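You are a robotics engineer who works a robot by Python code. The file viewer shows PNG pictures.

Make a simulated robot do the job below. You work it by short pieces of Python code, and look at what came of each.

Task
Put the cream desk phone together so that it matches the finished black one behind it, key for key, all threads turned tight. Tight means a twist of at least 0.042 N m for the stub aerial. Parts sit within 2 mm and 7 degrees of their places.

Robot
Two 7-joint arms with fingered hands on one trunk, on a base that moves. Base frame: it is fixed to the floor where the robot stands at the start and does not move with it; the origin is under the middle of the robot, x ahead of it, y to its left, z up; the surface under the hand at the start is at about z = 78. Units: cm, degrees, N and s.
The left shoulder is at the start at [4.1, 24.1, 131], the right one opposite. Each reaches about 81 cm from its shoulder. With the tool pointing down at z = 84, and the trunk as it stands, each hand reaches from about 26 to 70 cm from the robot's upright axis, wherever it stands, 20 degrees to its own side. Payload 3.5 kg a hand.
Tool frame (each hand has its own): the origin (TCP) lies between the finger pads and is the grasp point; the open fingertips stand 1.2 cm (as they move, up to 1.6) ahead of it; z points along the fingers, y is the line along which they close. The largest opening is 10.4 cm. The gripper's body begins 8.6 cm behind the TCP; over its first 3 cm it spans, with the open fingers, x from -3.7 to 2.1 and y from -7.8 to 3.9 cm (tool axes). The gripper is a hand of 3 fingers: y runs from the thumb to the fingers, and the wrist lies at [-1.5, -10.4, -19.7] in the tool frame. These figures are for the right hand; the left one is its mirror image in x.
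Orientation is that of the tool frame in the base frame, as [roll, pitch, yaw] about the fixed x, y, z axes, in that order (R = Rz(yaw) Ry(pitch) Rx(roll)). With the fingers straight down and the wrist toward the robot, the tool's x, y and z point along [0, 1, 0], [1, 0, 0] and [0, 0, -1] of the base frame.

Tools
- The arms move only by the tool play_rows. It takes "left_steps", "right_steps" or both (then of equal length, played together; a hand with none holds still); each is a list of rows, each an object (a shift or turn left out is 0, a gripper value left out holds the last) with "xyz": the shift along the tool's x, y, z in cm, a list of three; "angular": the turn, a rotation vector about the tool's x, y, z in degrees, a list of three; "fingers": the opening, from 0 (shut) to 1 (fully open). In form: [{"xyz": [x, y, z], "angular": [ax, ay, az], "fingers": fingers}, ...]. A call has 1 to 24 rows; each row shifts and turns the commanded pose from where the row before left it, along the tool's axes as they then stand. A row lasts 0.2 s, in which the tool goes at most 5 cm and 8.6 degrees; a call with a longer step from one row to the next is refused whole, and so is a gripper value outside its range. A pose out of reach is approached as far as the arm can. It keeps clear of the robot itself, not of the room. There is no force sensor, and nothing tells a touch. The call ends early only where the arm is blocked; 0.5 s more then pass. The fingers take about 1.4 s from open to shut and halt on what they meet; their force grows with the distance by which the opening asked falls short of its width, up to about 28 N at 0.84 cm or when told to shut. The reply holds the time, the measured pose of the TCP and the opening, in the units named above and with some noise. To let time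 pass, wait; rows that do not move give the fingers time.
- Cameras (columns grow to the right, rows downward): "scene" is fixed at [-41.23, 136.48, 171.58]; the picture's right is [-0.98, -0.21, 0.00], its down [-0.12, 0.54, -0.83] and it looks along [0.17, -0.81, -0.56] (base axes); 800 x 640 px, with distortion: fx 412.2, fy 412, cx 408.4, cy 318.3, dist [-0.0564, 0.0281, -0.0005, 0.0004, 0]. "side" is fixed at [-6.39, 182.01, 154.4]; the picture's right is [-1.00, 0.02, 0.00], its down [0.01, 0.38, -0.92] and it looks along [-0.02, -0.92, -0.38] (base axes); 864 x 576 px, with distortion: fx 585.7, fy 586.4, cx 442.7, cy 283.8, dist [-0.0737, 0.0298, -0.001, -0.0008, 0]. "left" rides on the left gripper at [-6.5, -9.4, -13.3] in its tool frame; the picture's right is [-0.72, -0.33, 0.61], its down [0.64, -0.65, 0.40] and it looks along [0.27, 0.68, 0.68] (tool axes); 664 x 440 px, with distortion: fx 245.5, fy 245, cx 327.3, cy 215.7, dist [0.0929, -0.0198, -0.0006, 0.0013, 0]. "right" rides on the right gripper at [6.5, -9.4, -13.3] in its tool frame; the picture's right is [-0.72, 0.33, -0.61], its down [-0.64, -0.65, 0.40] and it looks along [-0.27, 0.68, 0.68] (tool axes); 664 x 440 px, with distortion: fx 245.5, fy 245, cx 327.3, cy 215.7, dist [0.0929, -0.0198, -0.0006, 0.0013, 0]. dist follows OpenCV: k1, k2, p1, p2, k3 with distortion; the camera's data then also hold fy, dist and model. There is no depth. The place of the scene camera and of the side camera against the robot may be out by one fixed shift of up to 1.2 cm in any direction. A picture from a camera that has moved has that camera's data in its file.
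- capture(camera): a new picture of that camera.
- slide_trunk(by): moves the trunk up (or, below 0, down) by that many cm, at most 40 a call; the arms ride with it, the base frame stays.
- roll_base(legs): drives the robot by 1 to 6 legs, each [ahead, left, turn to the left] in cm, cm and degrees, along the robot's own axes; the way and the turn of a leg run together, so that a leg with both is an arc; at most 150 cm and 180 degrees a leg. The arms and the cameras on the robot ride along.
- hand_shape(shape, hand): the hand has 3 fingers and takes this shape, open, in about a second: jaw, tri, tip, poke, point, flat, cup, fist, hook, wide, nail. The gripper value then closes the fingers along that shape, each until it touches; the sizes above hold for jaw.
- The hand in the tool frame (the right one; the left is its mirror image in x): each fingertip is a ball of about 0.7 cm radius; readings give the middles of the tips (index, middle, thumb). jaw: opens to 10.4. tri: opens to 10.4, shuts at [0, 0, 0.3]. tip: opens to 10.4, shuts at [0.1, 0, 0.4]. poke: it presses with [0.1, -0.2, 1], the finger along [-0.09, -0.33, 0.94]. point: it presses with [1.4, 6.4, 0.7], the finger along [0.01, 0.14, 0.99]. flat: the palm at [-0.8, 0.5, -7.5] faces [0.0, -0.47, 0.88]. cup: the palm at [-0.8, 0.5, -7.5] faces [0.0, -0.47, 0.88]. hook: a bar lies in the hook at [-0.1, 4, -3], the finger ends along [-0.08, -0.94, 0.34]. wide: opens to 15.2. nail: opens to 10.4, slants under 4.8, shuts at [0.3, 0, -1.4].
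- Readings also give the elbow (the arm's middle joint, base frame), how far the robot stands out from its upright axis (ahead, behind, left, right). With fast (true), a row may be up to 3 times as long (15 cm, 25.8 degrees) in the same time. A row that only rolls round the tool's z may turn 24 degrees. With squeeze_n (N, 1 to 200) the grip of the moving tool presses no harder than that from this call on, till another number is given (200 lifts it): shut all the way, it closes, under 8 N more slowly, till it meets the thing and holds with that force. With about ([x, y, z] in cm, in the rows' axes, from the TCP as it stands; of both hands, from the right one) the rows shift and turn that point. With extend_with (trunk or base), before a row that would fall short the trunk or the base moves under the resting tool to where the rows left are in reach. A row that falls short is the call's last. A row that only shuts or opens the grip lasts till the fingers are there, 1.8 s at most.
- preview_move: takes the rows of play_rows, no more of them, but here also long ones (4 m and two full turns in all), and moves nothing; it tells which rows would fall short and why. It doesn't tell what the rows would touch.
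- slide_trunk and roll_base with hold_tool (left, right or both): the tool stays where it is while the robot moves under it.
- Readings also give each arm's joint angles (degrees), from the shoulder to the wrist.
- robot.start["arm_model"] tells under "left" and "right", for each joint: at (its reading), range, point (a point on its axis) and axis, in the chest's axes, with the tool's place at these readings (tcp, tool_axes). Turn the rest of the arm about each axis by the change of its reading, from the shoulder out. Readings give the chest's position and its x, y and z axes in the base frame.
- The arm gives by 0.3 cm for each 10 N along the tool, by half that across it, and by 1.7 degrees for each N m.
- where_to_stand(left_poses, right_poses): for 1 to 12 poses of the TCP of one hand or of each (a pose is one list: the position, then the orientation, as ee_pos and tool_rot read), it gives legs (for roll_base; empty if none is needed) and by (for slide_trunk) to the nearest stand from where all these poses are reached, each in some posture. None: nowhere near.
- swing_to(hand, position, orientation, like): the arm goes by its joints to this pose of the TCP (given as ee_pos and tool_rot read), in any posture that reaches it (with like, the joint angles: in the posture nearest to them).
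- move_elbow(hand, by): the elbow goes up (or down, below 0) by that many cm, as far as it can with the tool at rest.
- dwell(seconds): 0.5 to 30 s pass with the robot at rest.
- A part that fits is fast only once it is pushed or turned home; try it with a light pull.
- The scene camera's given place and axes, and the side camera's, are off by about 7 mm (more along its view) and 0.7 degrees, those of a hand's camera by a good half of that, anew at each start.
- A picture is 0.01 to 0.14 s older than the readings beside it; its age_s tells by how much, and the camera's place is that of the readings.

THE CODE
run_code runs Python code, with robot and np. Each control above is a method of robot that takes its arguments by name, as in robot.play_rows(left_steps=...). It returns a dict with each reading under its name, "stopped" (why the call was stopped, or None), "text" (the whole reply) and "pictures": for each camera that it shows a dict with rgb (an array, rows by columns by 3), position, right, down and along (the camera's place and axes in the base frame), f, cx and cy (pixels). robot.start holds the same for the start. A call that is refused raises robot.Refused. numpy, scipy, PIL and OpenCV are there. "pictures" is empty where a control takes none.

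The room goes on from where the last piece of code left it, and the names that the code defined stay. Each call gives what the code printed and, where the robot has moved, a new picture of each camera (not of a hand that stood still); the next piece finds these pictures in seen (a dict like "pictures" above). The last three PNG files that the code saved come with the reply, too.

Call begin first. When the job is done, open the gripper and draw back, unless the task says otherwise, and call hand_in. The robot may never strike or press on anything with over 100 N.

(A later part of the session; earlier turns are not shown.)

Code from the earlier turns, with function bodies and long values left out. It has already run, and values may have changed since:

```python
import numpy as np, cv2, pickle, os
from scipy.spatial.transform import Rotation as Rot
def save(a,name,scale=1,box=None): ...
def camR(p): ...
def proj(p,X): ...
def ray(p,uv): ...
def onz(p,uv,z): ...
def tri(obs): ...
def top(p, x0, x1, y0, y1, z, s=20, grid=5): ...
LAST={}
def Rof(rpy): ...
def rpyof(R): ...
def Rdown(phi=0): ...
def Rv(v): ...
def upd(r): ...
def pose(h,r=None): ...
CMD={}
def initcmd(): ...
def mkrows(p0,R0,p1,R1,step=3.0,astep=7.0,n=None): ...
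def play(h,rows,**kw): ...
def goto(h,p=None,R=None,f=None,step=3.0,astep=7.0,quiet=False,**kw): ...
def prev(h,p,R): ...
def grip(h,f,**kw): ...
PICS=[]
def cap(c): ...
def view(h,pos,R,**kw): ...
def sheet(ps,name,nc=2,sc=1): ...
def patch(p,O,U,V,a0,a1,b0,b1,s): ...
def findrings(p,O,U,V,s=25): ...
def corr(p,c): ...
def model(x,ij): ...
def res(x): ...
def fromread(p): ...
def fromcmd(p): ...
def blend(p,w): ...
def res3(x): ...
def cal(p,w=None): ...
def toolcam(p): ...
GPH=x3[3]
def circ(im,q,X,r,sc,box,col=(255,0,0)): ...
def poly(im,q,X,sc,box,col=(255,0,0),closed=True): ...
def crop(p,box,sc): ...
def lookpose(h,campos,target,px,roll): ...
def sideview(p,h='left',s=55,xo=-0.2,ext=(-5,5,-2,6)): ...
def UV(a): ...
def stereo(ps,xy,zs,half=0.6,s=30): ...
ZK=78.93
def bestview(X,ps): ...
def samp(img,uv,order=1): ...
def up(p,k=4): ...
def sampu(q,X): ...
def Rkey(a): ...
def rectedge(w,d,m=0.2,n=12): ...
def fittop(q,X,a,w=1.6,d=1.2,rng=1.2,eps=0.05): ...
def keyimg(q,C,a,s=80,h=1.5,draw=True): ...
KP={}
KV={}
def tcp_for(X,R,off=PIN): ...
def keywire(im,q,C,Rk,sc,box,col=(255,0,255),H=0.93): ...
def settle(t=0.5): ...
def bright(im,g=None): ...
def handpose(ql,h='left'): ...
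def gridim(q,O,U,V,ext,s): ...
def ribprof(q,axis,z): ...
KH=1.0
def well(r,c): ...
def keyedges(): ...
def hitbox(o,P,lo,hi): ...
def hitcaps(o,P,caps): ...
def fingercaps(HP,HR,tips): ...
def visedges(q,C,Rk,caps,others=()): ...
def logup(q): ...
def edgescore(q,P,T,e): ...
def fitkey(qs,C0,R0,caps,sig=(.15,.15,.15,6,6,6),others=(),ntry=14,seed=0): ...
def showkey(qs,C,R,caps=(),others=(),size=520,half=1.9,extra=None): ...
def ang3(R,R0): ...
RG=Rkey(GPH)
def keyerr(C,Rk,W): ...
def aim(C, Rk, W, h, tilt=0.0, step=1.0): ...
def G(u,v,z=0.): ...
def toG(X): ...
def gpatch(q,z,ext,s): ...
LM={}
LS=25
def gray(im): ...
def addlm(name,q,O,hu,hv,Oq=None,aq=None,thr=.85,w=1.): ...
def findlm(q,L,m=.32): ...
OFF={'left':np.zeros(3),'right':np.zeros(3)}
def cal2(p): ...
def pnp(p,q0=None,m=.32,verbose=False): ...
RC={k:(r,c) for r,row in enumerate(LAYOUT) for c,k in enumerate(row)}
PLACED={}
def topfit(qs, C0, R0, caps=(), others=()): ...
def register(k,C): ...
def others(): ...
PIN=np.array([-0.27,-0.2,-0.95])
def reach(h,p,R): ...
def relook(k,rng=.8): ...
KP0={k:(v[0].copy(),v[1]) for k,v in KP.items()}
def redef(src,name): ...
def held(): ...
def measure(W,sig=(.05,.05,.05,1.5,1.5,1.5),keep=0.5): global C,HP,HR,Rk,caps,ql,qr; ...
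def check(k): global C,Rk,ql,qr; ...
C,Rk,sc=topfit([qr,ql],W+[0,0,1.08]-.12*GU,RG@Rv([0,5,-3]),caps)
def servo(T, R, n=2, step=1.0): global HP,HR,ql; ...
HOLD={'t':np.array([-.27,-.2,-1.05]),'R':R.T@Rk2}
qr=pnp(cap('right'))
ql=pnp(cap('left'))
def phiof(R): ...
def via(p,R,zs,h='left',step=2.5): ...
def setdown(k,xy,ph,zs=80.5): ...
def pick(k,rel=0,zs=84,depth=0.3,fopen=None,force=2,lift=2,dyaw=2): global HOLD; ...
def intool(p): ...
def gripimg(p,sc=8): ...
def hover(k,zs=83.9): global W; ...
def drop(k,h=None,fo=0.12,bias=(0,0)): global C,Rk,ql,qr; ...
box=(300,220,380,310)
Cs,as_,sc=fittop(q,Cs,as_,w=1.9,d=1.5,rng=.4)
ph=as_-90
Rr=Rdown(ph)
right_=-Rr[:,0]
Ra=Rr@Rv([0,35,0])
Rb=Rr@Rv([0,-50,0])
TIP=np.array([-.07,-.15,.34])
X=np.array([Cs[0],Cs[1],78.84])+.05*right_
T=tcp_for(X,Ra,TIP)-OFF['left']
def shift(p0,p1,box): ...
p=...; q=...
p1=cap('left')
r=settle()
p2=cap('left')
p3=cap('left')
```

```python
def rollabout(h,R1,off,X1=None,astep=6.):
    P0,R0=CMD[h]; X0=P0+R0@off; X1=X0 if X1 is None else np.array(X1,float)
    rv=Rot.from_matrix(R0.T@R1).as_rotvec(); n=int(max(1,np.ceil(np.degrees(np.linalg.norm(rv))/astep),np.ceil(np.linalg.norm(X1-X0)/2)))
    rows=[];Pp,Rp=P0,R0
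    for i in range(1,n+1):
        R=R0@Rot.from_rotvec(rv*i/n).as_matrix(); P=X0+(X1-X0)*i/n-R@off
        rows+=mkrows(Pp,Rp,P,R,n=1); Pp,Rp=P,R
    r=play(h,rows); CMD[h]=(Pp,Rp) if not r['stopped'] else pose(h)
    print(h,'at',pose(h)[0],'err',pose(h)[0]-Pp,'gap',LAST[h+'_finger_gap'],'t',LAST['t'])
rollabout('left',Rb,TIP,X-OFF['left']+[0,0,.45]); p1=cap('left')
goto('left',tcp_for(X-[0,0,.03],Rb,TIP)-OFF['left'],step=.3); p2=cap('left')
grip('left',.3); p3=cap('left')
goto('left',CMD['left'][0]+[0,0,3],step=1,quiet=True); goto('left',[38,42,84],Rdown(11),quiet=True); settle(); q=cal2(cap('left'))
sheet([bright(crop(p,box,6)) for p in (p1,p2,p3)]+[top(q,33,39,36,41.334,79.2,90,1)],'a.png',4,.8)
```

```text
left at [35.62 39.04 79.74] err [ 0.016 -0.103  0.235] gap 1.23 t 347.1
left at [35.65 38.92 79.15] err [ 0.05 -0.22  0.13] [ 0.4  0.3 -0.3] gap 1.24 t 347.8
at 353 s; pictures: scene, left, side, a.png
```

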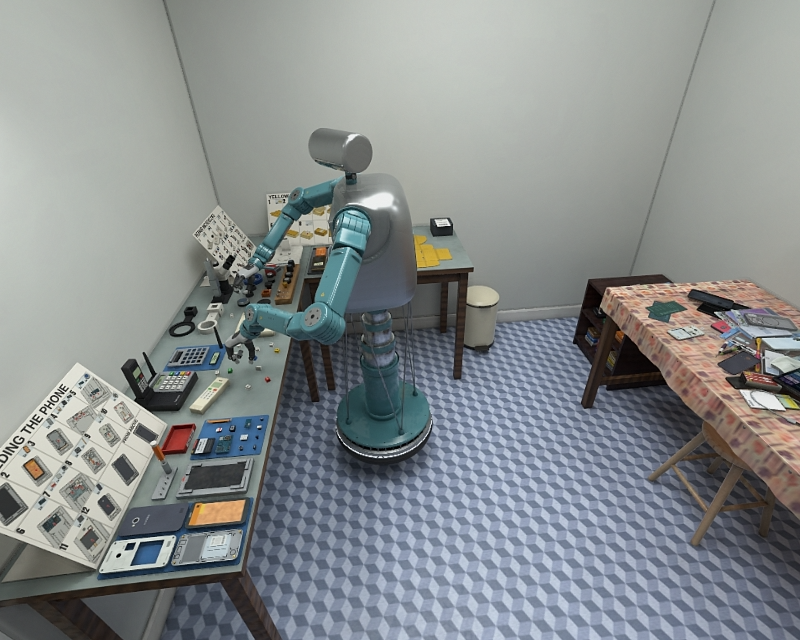

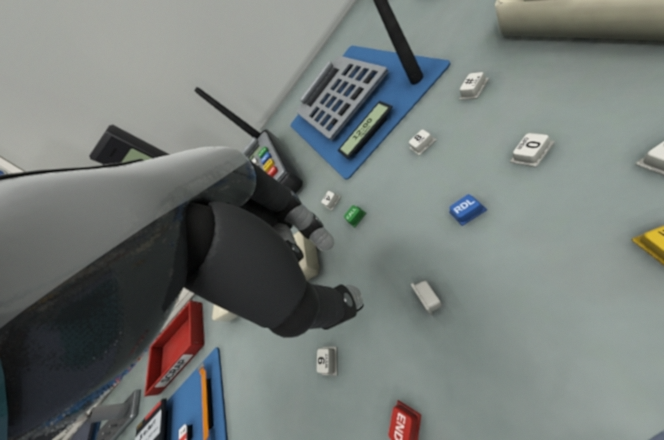

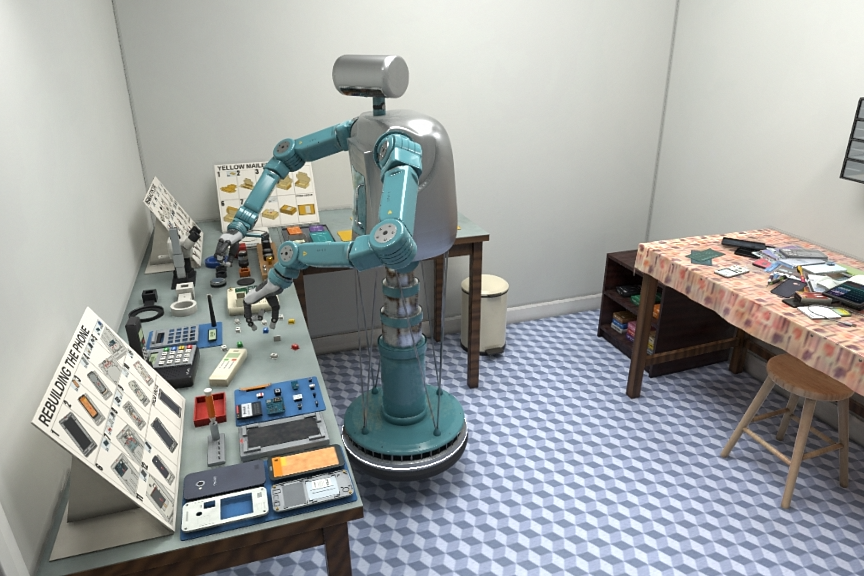

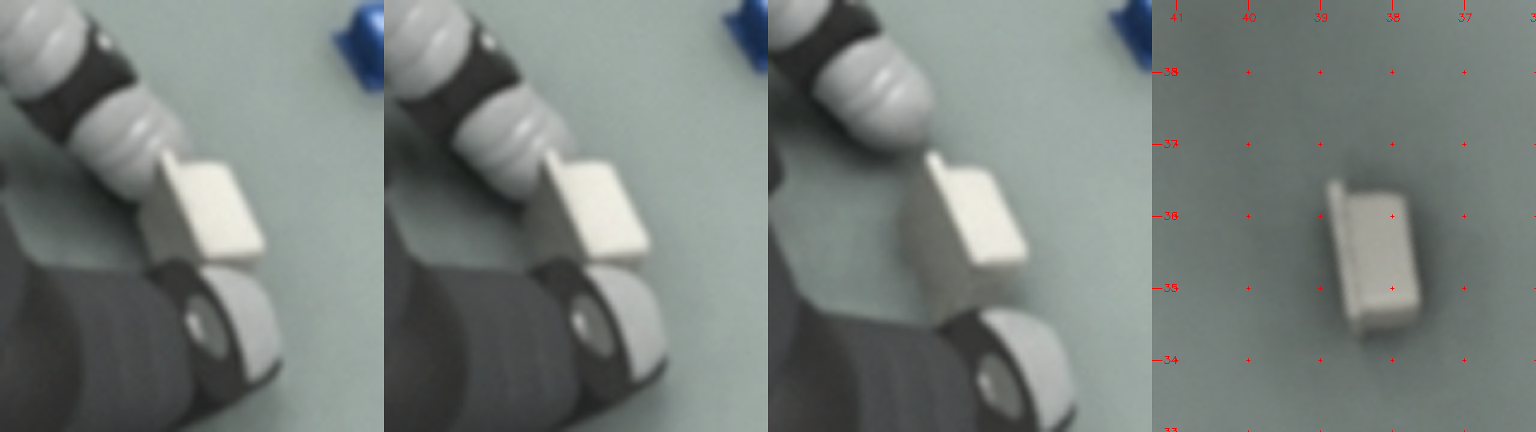

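```python
Rr=Rdown(8); Ra=Rr@Rv([0,36,0]); Rb=Rr@Rv([0,-57,0])
X=np.array([35.52,38.14,78.7]); T=tcp_for(X,Ra,TIP)-OFF['left']
print(prev('left',tcp_for(X,Rb,TIP),Rb))
goto('left',T+[0,0,4],Ra,step=1.5,quiet=True); goto('left',T+[0,0,1],Ra,step=1,quiet=True); goto('left',T,Ra,step=.5); settle(); p1=cap('left')
r=grip('left',0,squeeze_n=2); r=settle(); print(r['left_finger_gap'],r['left_fingertips']);p2=cap('left')
goto('left',T+[0,0,.5],step=.3); settle(); p3=cap('left'); print(LAST['left_finger_gap'],LAST['left_fingertips'])
sheet([bright(crop(p,box,6)) for p in (p1,p2,p3)],'a.png',3)
```

```text
every row is in reach
left fingertips at the last pose, as now bent (base frame): [[37.9, 38.2, 78.8], [34.6, 42.6, 80.8], [33.3, 37.7, 78.8]]
left at [35.69 37.95 79.23] err [-0.06 -0.22  0.16] [ 0.5 -0.  -0.2] gap 3.43 t 356.2
1.44 [[-0.11, 1.52, 0.33], [0.73, -0.46, -4.91], [-0.04, -1.44, 0.34]]
left at [35.71 37.96 79.61] err [-0.04 -0.21  0.04] [ 0.4  0.1 -0.2] gap 1.43 t 359.6
1.43 [[-0.11, 1.52, 0.33], [0.73, -0.46, -4.91], [-0.04, -1.44, 0.34]]
at 360 s; pictures: scene, left, side, a.png
```

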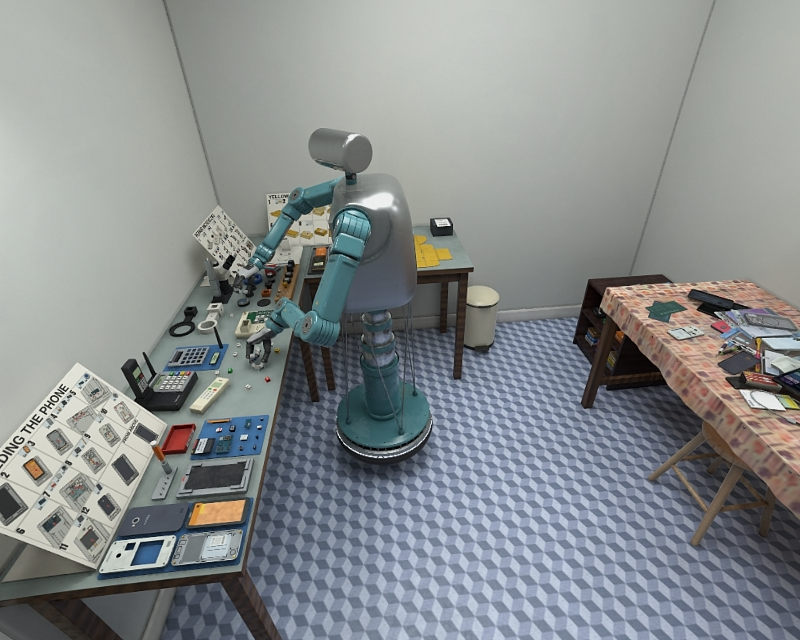

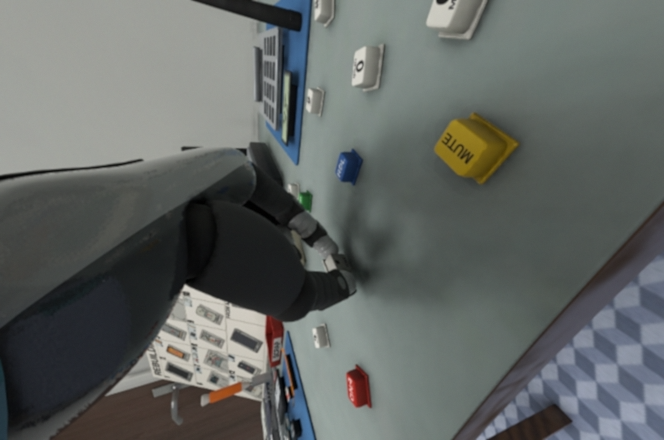

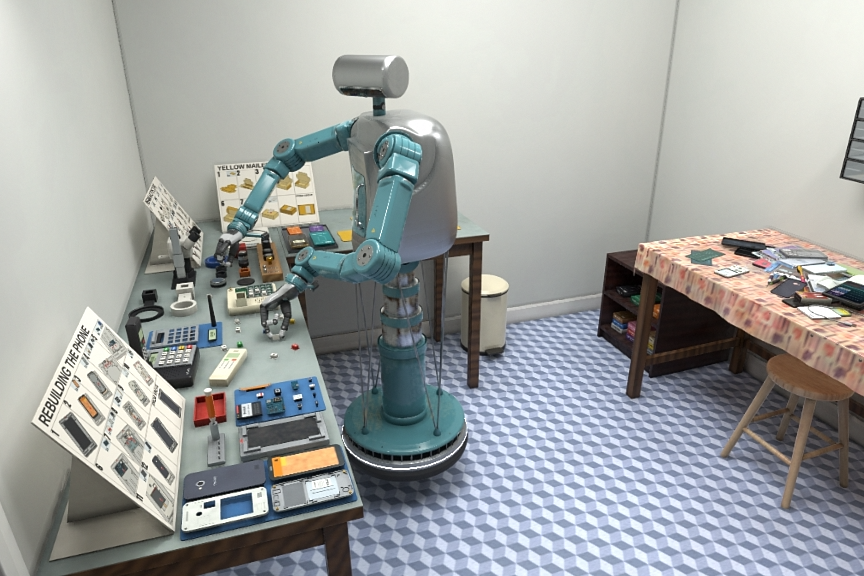

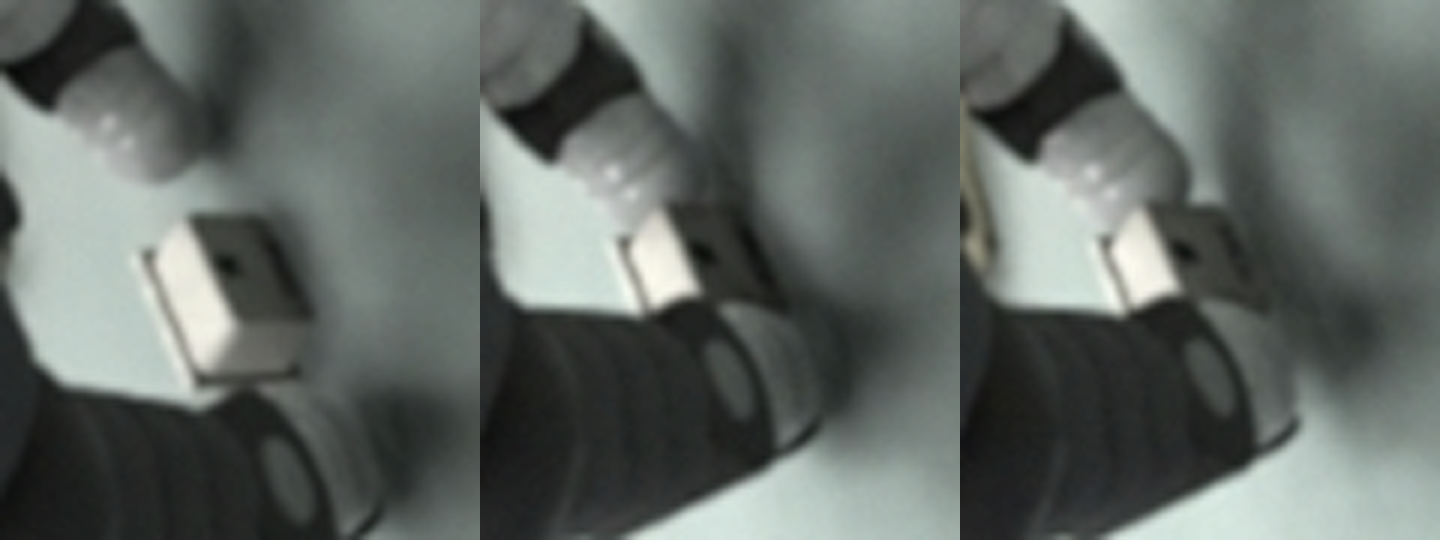

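```python
rollabout('left',Rb,TIP,X-OFF['left']+[0,0,.6]); p1=cap('left')
goto('left',tcp_for(X+[0,0,.03],Rb,TIP)-OFF['left'],step=.3); p2=cap('left')
grip('left',.3); p3=cap('left')
goto('left',CMD['left'][0]+[0,0,3],step=1,quiet=True); goto('left',[38,42,84],Rdown(11),quiet=True)
upd(robot.hand_shape(shape='nail',hand='left')); grip('left',.19); q=cal2(cap('left'))
C,a,sc=fittop(q,[35.5,38.14,ZK],98,rng=.8); print(C,a,sc); KP['*']=(C,a)
sheet([bright(crop(p,box,6)) for p in (p1,p2,p3)]+[cv2.resize(keyimg(q,C,a),(480,540))],'a.png',4,.8)
```

```text
left at [35.54 38.46 79.83] err [-0.144 -0.171  0.354] gap 1.43 t 363.9
left at [35.67 38.4  79.05] err [-0.01 -0.23  0.14] [ 0.3  0.1 -0.3] gap 1.43 t 364.7
[35.799 37.795 78.93 ] 98.47852032893168 38.69749450683594
at 373 s; pictures: scene, left, side, a.png
```

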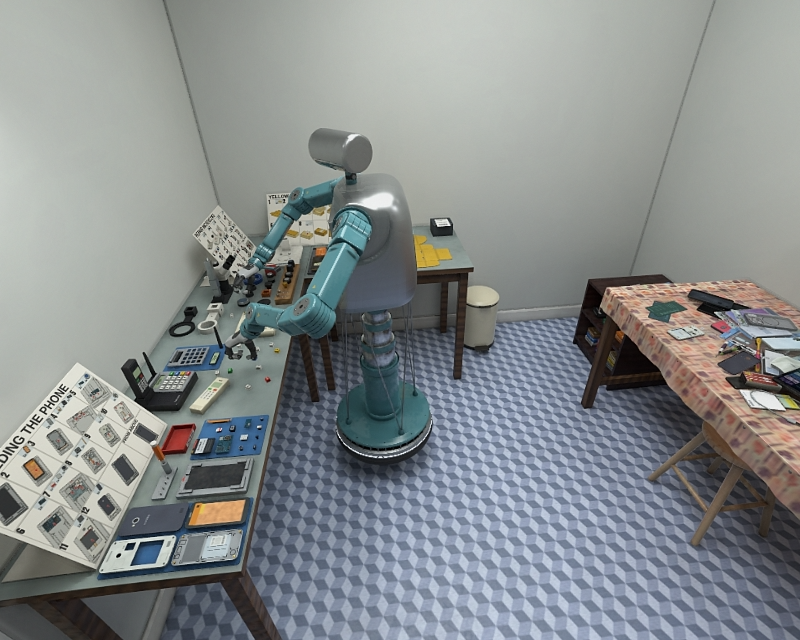

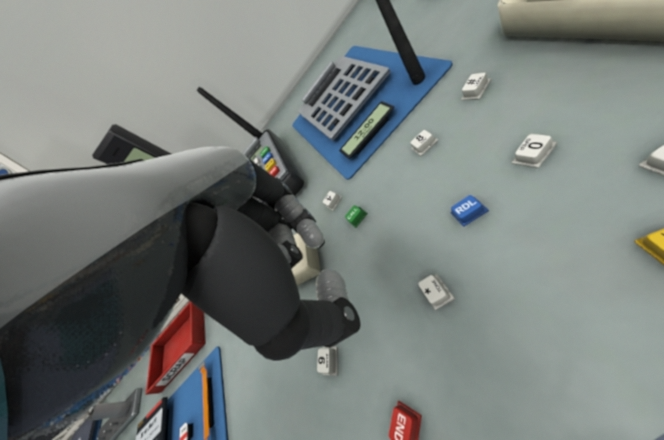

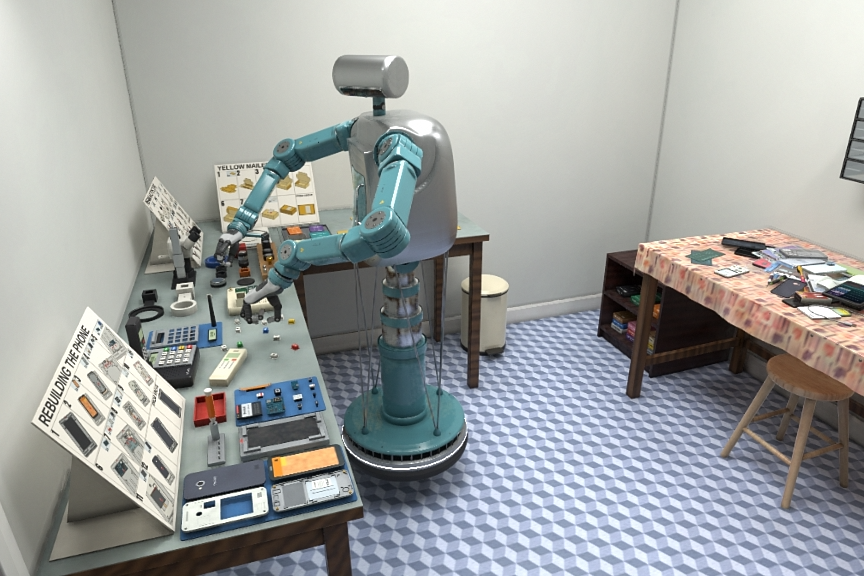

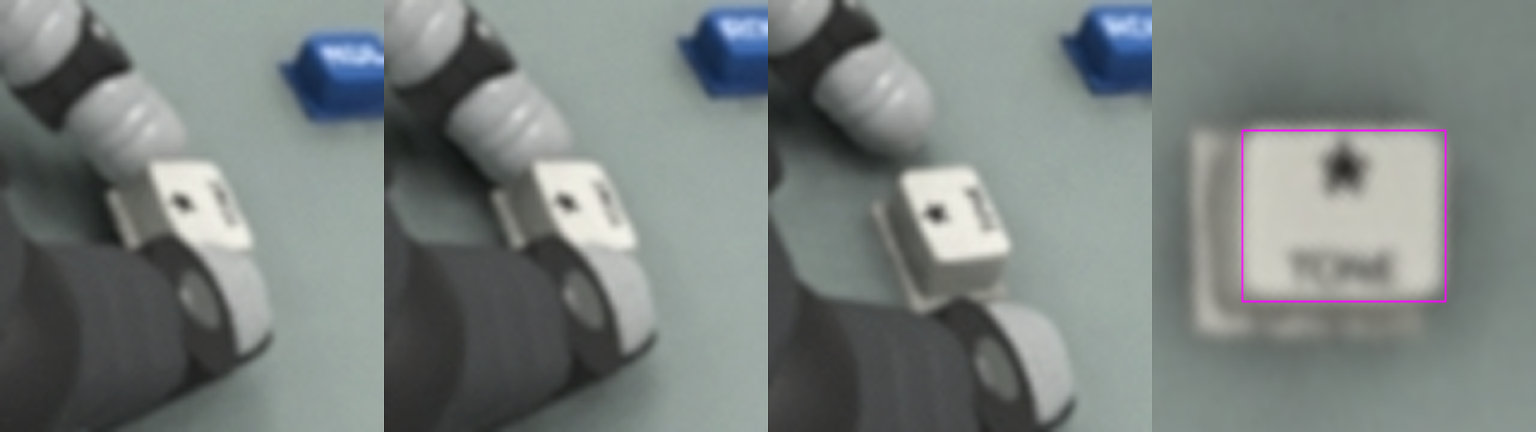

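```python
def turnlow(ph=21):
    P0,R0=CMD['left']; rollabout('left',Rdown(ph),HOLD['t']); held()
def carry(k):
    held(); P0,R0=CMD['left']
    goto('left',[P0[0],P0[1],80.3],step=1,quiet=True)
    X=G(-13.5,-6.5); goto('left',[X[0],X[1],80.8],Rdown(GPH+3),step=2,quiet=True); held()
    return hover(k)
ims=pick('*',depth=.36,lift=.5); turnlow(); ims.append(gripimg(cap('left'))); sheet(ims,'b.png',4,.75)
sheet(carry('*'),'a.png',4)
```

```text
* seen [0.111 0.057 0.   ] -0.9 43
read-cmd [-0.132 -0.237  0.15 ] gap 0.79 0.72 [[-0.33, 0.98, -1.31], [0.86, -0.44, -5.16], [-0.36, -1.38, -1.45]] t 382.3
left at [35.91 37.99 78.38] err [-0.103 -0.288  0.21 ] gap 0.72 t 385.5
 in hand [-0.31  -0.155 -1.088] err [0.013 0.003 2.205] [1.104 2.201 3.133] sc 0.52 hand-cmd [-0.142 -0.164  0.048] gap 0.71 lm 20 17
 in hand [-0.325 -0.2   -1.084] err [ 0.042 -0.017  0.83 ] [ 2.5    2.222 -0.26 ] sc 0.64 hand-cmd [-0.135 -0.182  0.032] gap 0.71 lm 16 15
at 394 s; pictures: scene, left, side, b.png, a.png
```

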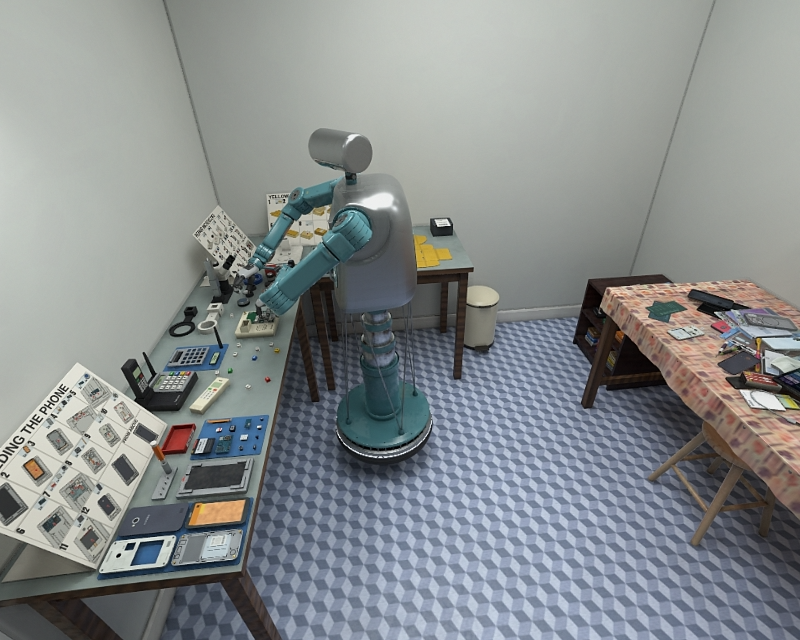

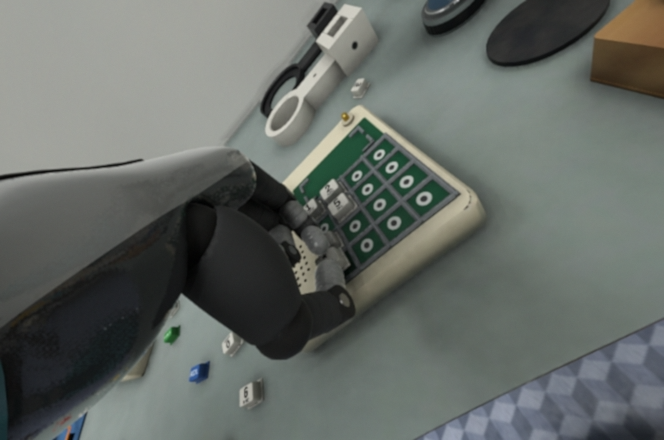

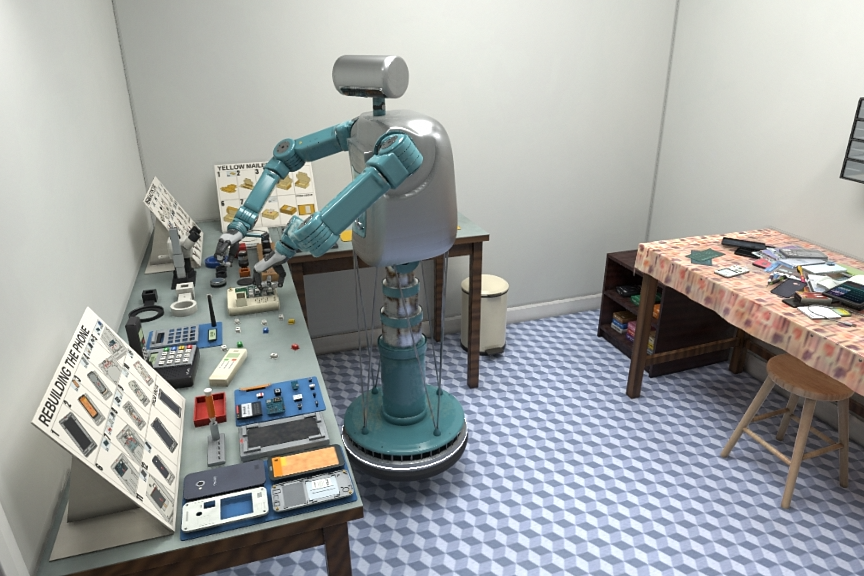

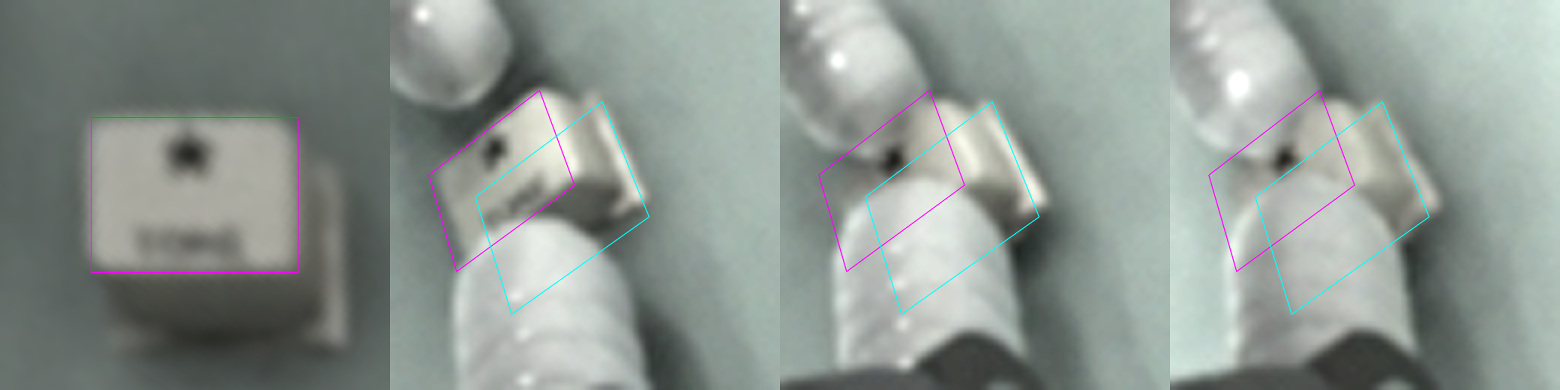

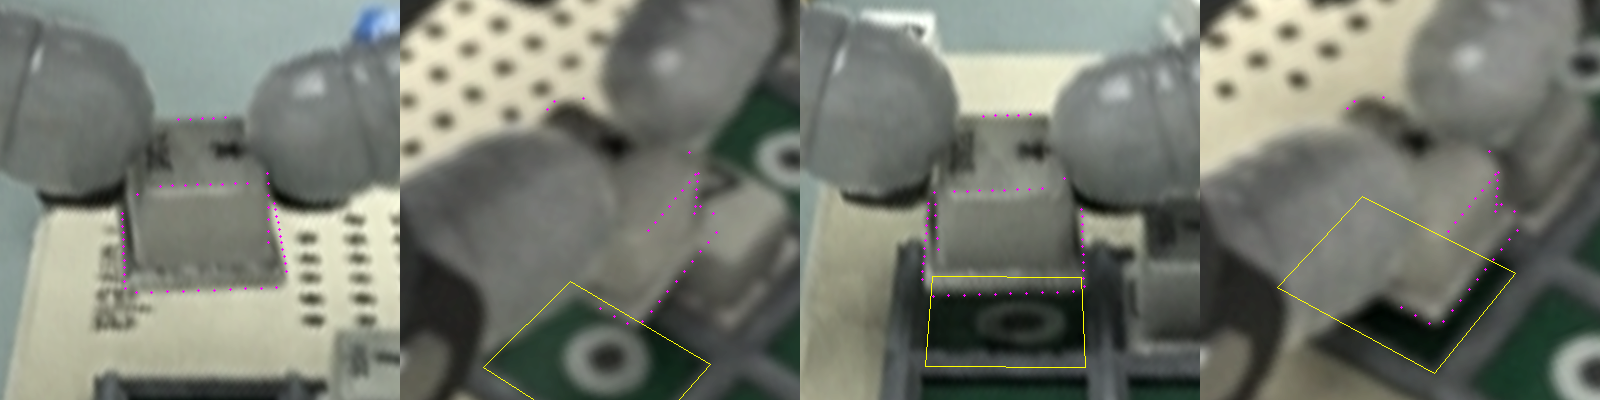

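```python
sheet(drop('*'),'a.png',4)
def updoff():
    global OFFC
    p=PICS[ql['id']]; HP,HR=handpose(ql); OFFC=HP-p['cmd']['left'][0]; OFF['left']=HP-handpose(cal(p))[0]; print('OFFC',OFFC,'OFF',OFF['left'],LAST['left_elbow'])
updoff()
```

```text
in hand [-0.321 -0.193 -1.086] err [ 0.045 -0.035  0.535] [1.479 2.67  0.12 ] sc 0.64 hand-cmd [-0.132 -0.236  0.081] gap 0.71 lm 14 14
 release at [ 0.05  -0.021  0.535] [ 1.8    2.346 -0.15 ]
NOT SEATED? * [-0.013  0.024  0.906] [ 1.86  -3.415 -0.18 ] 111
OFFC [-0.21  -0.242  0.085] OFF [-0.118 -0.092  0.075] [22.35, 38.42, 109.65]
at 399 s; pictures: scene, left, side, a.png
```

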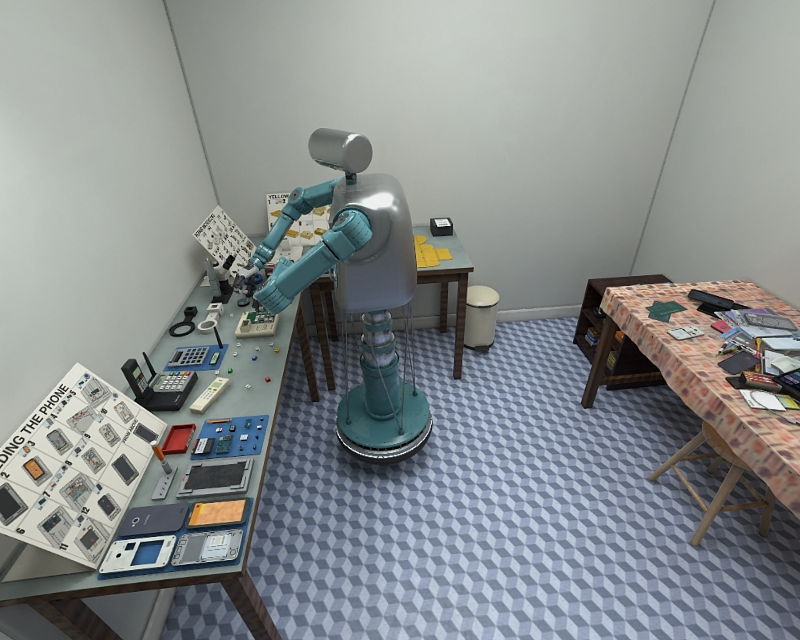

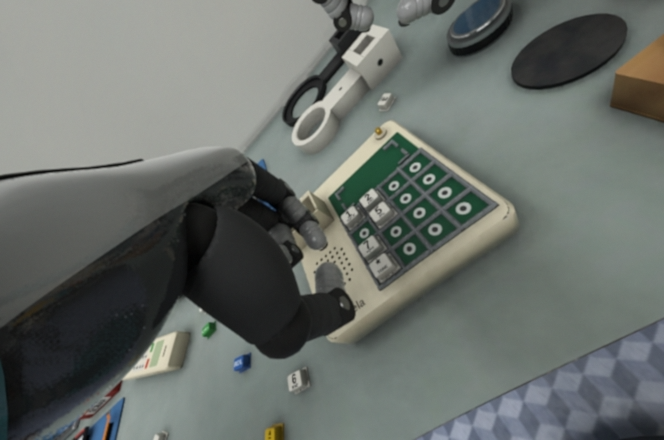

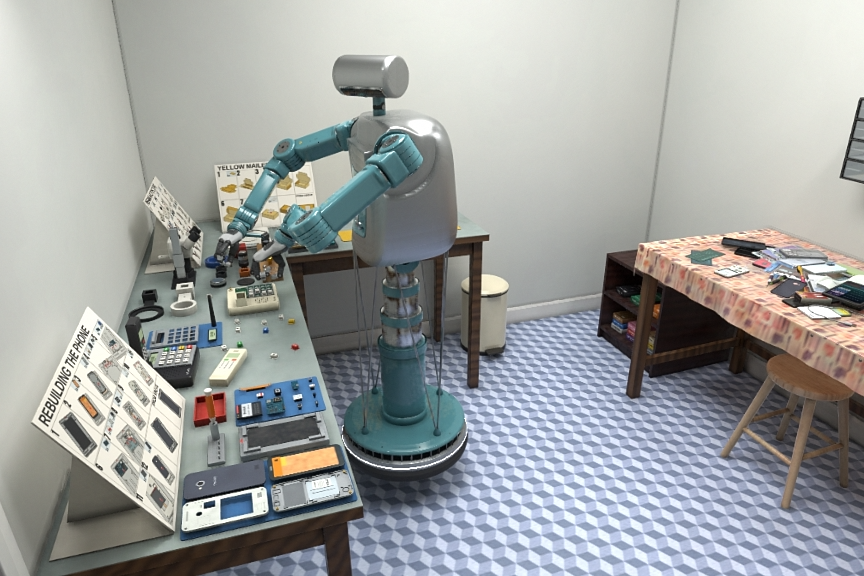

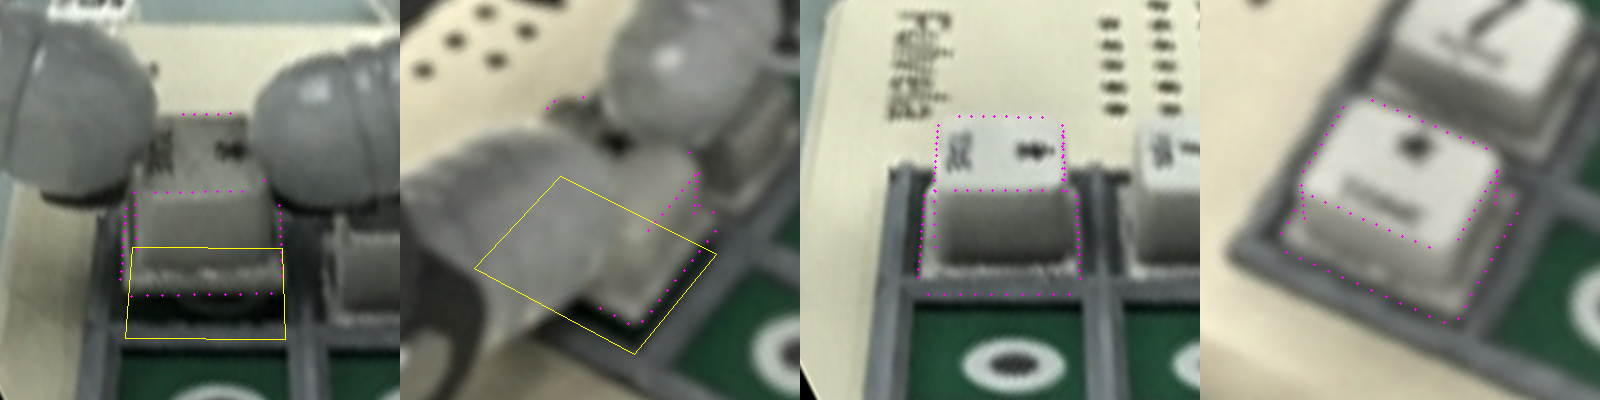

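```python
q=pnp(PICS[ql['id']],verbose=True); q_=pnp(PICS[qr['id']],verbose=True)
for k,L in LM.items():
    a=findlm(q,L); b=findlm(q_,L)
    if k[0]=='k': print(k,None if a is None else toG(a)-toG(L['O']),None if b is None else toG(b)-toG(L['O']),toG(L['O'])-toG(well(*RC[k[1:]])))
save(gpatch(q,1.0,(-6,2,-5,5),90),'a.png'); save(gpatch(q_,1.0,(-6,2,-5,5),90),'b.png')
```

```text
left [ 0.019  0.008 -0.002  0.028 -0.044  0.143] {'r02': 0.05, 'r03': 0.03, 'r10': 0.09, 'r12': 0.01, 'r13': 0.02, 'r21': 0.06, 'r22': 0.03, 'r23': 0.05, 'r31': 0.05, 'r32': 0.08, 'r33': 0.02, 'd2': 0.0, 'd4': 0.08, 'c1': 0.34, 'c2': 0.28, 'k5': 0.74, 'k7': 0.53, 'k1': 0.34, 'k2': 0.52}
right [ 0.005  0.015  0.029  0.018  0.02  -0.037] {'r02': 0.04, 'r03': 0.07, 'r12': 0.03, 'r13': 0.06, 'r21': 0.04, 'r22': 0.03, 'r23': 0.05, 'r31': 0.03, 'r32': 0.02, 'F': 0.04, 'lv': 0.02, 'la': 0.04, 'd1': 0.01, 'd2': 0.05, 'd3': 0.08, 'd5': 0.01, 'c1': 0.16, 'c2': 0.14, 'k5': 0.17, 'k7': 0.45, 'k1': 0.92, 'k2': 0.39}
k5 [0.059 0.009 0.   ] [ 0.024 -0.002  0.   ] [-0.004 -0.005  0.979]
k7 [-0.043  0.015  0.   ] [-0.056  0.013  0.   ] [ 0.016 -0.013  0.992]
k1 [0.029 0.01  0.   ] [0.085 0.039 0.   ] [ 0.035 -0.02   1.031]
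k2 [-0.044 -0.009  0.   ] [-0.049 -0.007  0.   ] [-0.    -0.016  0.997]
at 399 s; pictures: a.png, b.png
```

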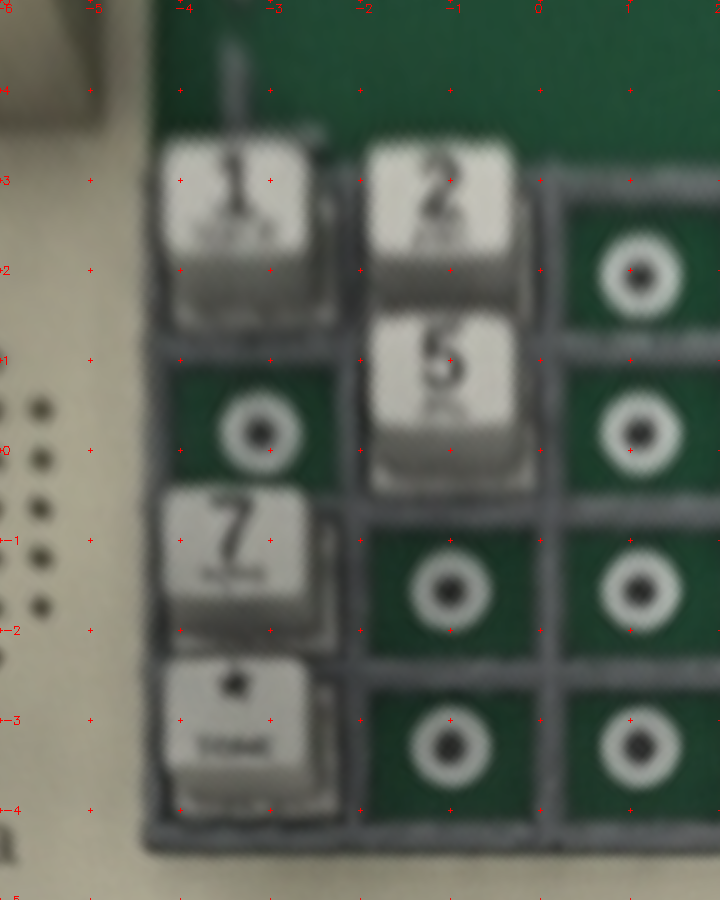

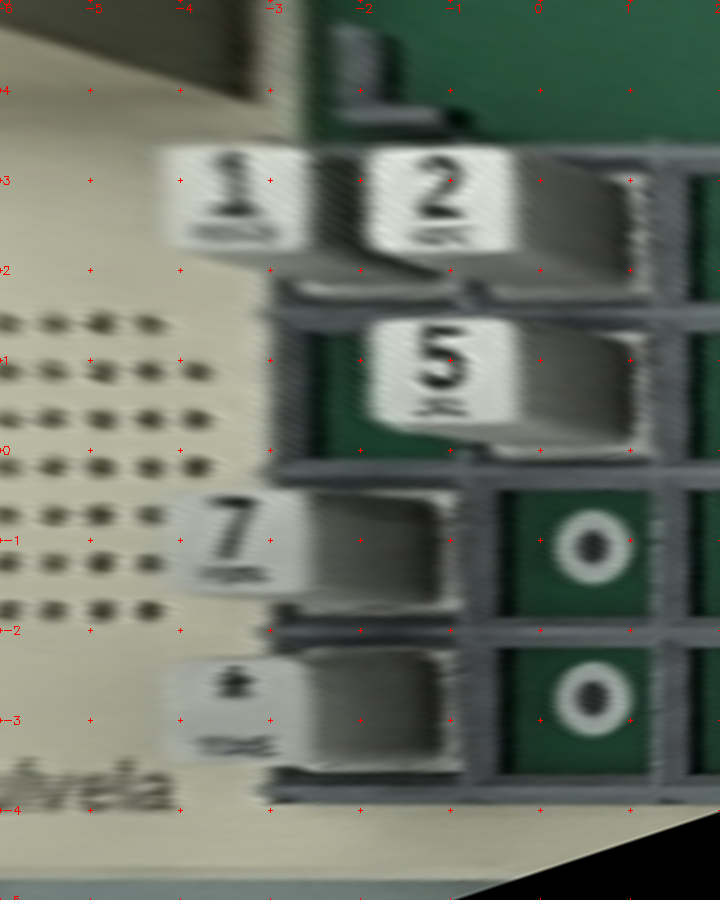

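```python
def glyphpos(k,qs,O=None):
    W=well(*RC[k]); O=W+[0,0,1.] if O is None else O
    T=cv2.GaussianBlur(gray(patch(KV[k],KP0[k][0],*UV(KP0[k][1]),-.68,.68,-.48,.48,LS)[0]),(0,0),.8)
    L=dict(O=O,hu=.68,hv=.48,T=T,thr=.55); obs=[]
    for q in qs:
        Y=findlm(q,L,.48)
        if Y is not None: obs.append((q,proj(q,Y)))
    if len(obs)<2: return None
    return tri(obs)[0]
def check(k,recap=True):
    global C,Rk,qr,ql
    W=well(*RC[k]); r,c=RC[k]; LM.pop('r%d%d'%(r,c),None); LM.pop('k'+k,None)
    if recap: settle(); qr=pnp(cap('right')); ql=pnp(cap('left'))
    HP,HR=handpose(ql); caps=fingercaps(HP,HR,LAST['left_fingertips'])
    C,Rk,sc=topfit([qr,ql],W+[0,0,KH],RG,caps); X=glyphpos(k,[qr,ql])
    e=None if X is None else toG(X)-toG(W)
    ok=e is not None and abs(e[2]-1.0)<.05 and np.abs(e[:2]).max()<.12
    print('SEATED' if ok else 'NOT SEATED?',k,e,'edges:',toG(C)-toG(W),ang3(Rk,RG))
    if ok: register(k,X); PLACED[k]=W+[0,0,1.]
    return showkey([qr,ql],W+[0,0,1.],RG,caps,[(c_,RG) for n,c_ in PLACED.items() if n!=k],size=400)
for k in ('*','5','7','1','2'): check(k,False)
src=open('lib6.py').read()
def pick(k,rel=0,zs=84,depth=0.33,fopen=None,force=2,lift=.5,dyaw=2):
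    global HOLD
    C,a=KP[k]; ph=(a+rel+dyaw+180)%360-180; R=Rdown(ph)
    fo=fopen or (0.19 if rel%180==0 else 0.23)
    if abs(LAST['left_finger_gap']-fo*10.4)>.2: grip('left',fo)
    T=tcp_for(C-[0,0,depth],R,PIN)-OFFC
    via(T+[0,0,2.7]+R@[1.5,0,0],R,zs); settle(); p=cap('left'); q=cal2(p)
    C2,a2,sc=fittop(q,C,a,rng=0.3); im0=keyimg(q,C2,a2,s=520/3); print(k,'seen',C2-C,round(a2-a,1),round(sc))
    if sc<18 or np.linalg.norm(C2-C)>.5: save(im0,'a.png'); raise RuntimeError('bad look')
    C=.8*C2+.2*C; a=(a+a2)/2; ph=(a+rel+dyaw+180)%360-180; R=Rdown(ph); T=tcp_for(C-[0,0,depth],R,PIN)-OFFC
    goto('left',T+[0,0,1.3],R,step=1,quiet=True); goto('left',T,R,step=.6,quiet=True); settle()
    p1=cap('left'); e=pose('left')[0]-T
    r=grip('left',0.0,squeeze_n=force); r=settle(); g=r['left_finger_gap']
    goto('left',T+[0,0,lift],step=.5,quiet=True); p2=cap('left')
    R0=R.T@Rkey(ph-rel-2)
    HOLD={'t':PIN+[.0,0.02,-depth+.05],'R':R0,'k':k}
    print('read-cmd',e,'gap',g,LAST['left_finger_gap'],LAST['left_fingertips'],'t',LAST['t'])
    return [cv2.resize(im0,(520,520))]+[gripimg(p) for p in (p1,p2)]
def setdown(k,xy,ph,zs=80.0):
    held(); R=Rdown(ph); T=tcp_for([xy[0],xy[1],ZK+.02],R,HOLD['t'])-OFFC
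    via(T+[0,0,.5],R,zs,step=1.5); held(); goto('left',T,R,step=.5,quiet=True); settle(); grip('left',0.19)
    goto('left',T+[0,0,1.2],step=.6,quiet=True); goto('left',T+[0,0,2.8]+R@[1.5,0,0],quiet=True); settle()
    Rk=R@HOLD['R']; a=np.degrees(np.arctan2(Rk[1,1],Rk[0,1])); q=cal2(cap('left'))
    C,a2,sc=fittop(q,[xy[0],xy[1],ZK],a,rng=.6); print(k,'put at',C,round(a2,1),'expected',round(a,1),round(sc)); KP[k]=(C,a2)
    return [keyimg(q,C,a2,s=520/3)]
OFFC=np.array([-.14,-.21,.06]); OFF['left']=np.array([-.09,-.11,.05])
goto('left',[40,30,85.5],Rdown(25),quiet=True)
sheet(pick('4',rel=180,zs=85,depth=.45),'b.png',3)
```

```text
SEATED * [0.068 0.023 0.999] edges: [-0.013  0.024  0.906] [ 1.86  -3.415 -0.18 ]
SEATED 5 [ 0.057 -0.012  1.   ] edges: [-0.013 -0.007  0.975] [ 1.876 -0.319  1.079]
SEATED 7 [-0.023 -0.007  0.998] edges: [ 0.009 -0.009  0.992] [-0.179  0.456  1.561]
SEATED 1 [0.05  0.035 0.994] edges: [-0.016  0.019  0.993] [ 0.313 -0.805 -0.528]
SEATED 2 [-0.047 -0.025  0.998] edges: [ 0.025 -0.007  1.003] [-0.318 -0.606  0.923]
4 seen [-0.065  0.025  0.   ] 0.5 45
read-cmd [-0.021 -0.244  0.23 ] gap 0.67 0.65 [[-0.34, 1.03, -1.37], [0.92, -0.4, -5.1], [-0.14, -1.41, -1.54]] t 409.2
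at 409 s; pictures: scene, left, side, b.png
```

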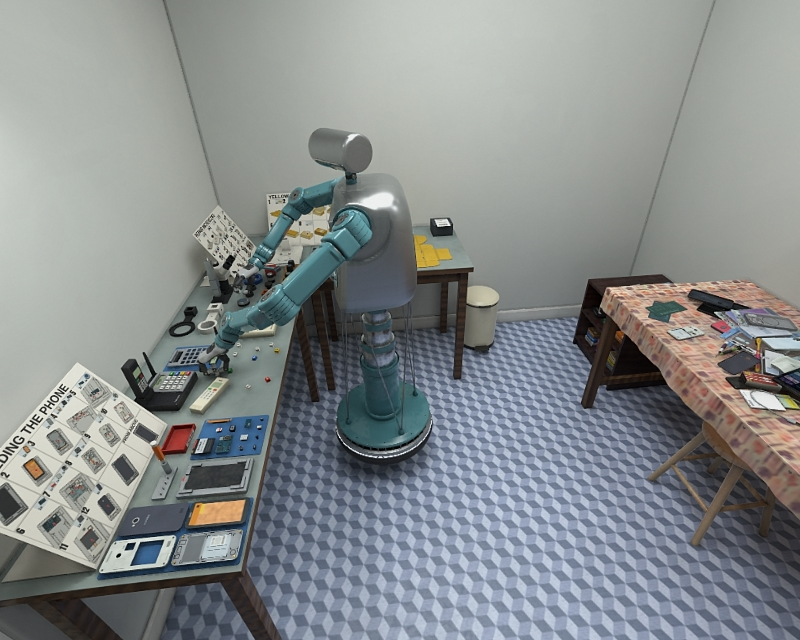

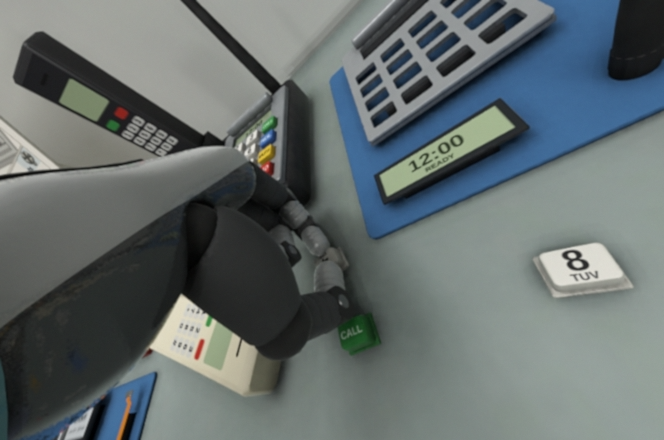

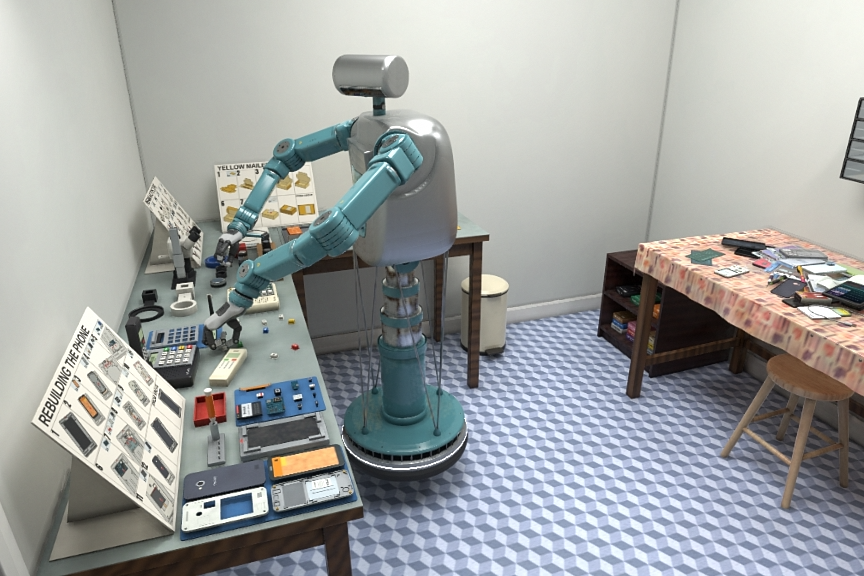

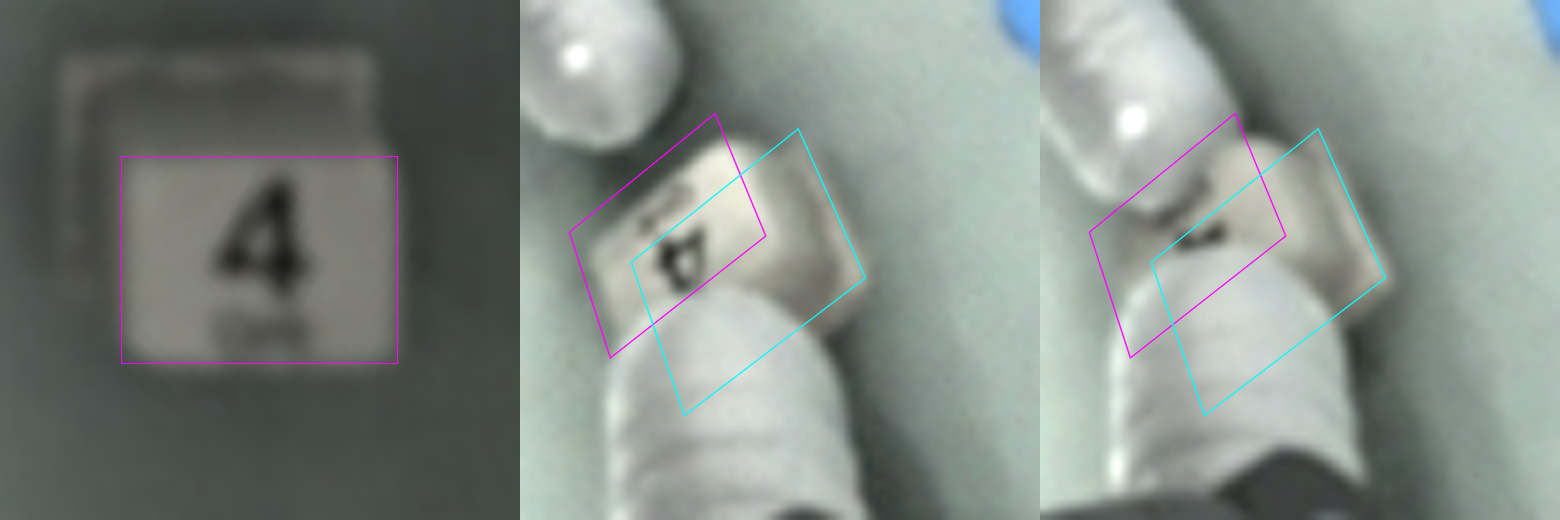

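```python
HOLD['t'][2]=-1.14
goto('left',CMD['left'][0]+[0,0,1.3],step=.7,quiet=True); goto('left',[46,38.5,79.4],step=1.5,quiet=True); goto('left',[36,38.5,79.2],step=1.5,quiet=True); goto('left',[36,38.5,78.4],step=.8,quiet=True); print(LAST['left_finger_gap'])
ims=[gripimg(cap('left'))]
turnlow(-30); turnlow(-100); ims.append(gripimg(cap('left')))
sheet(ims+setdown('4',(36,38.5),-100,zs=78),'a.png',3)
```

```text
0.65
left at [36.21 38.13 78.57] err [-0.082 -0.189  0.17 ] gap 0.65 t 416.5
left at [36.09 37.61 78.62] err [-0.146 -0.341  0.22 ] gap 0.64 t 419.4
4 put at [36.066 38.572 78.93 ] 80.7 expected 78.0 44
at 424 s; pictures: scene, left, side, a.png
```

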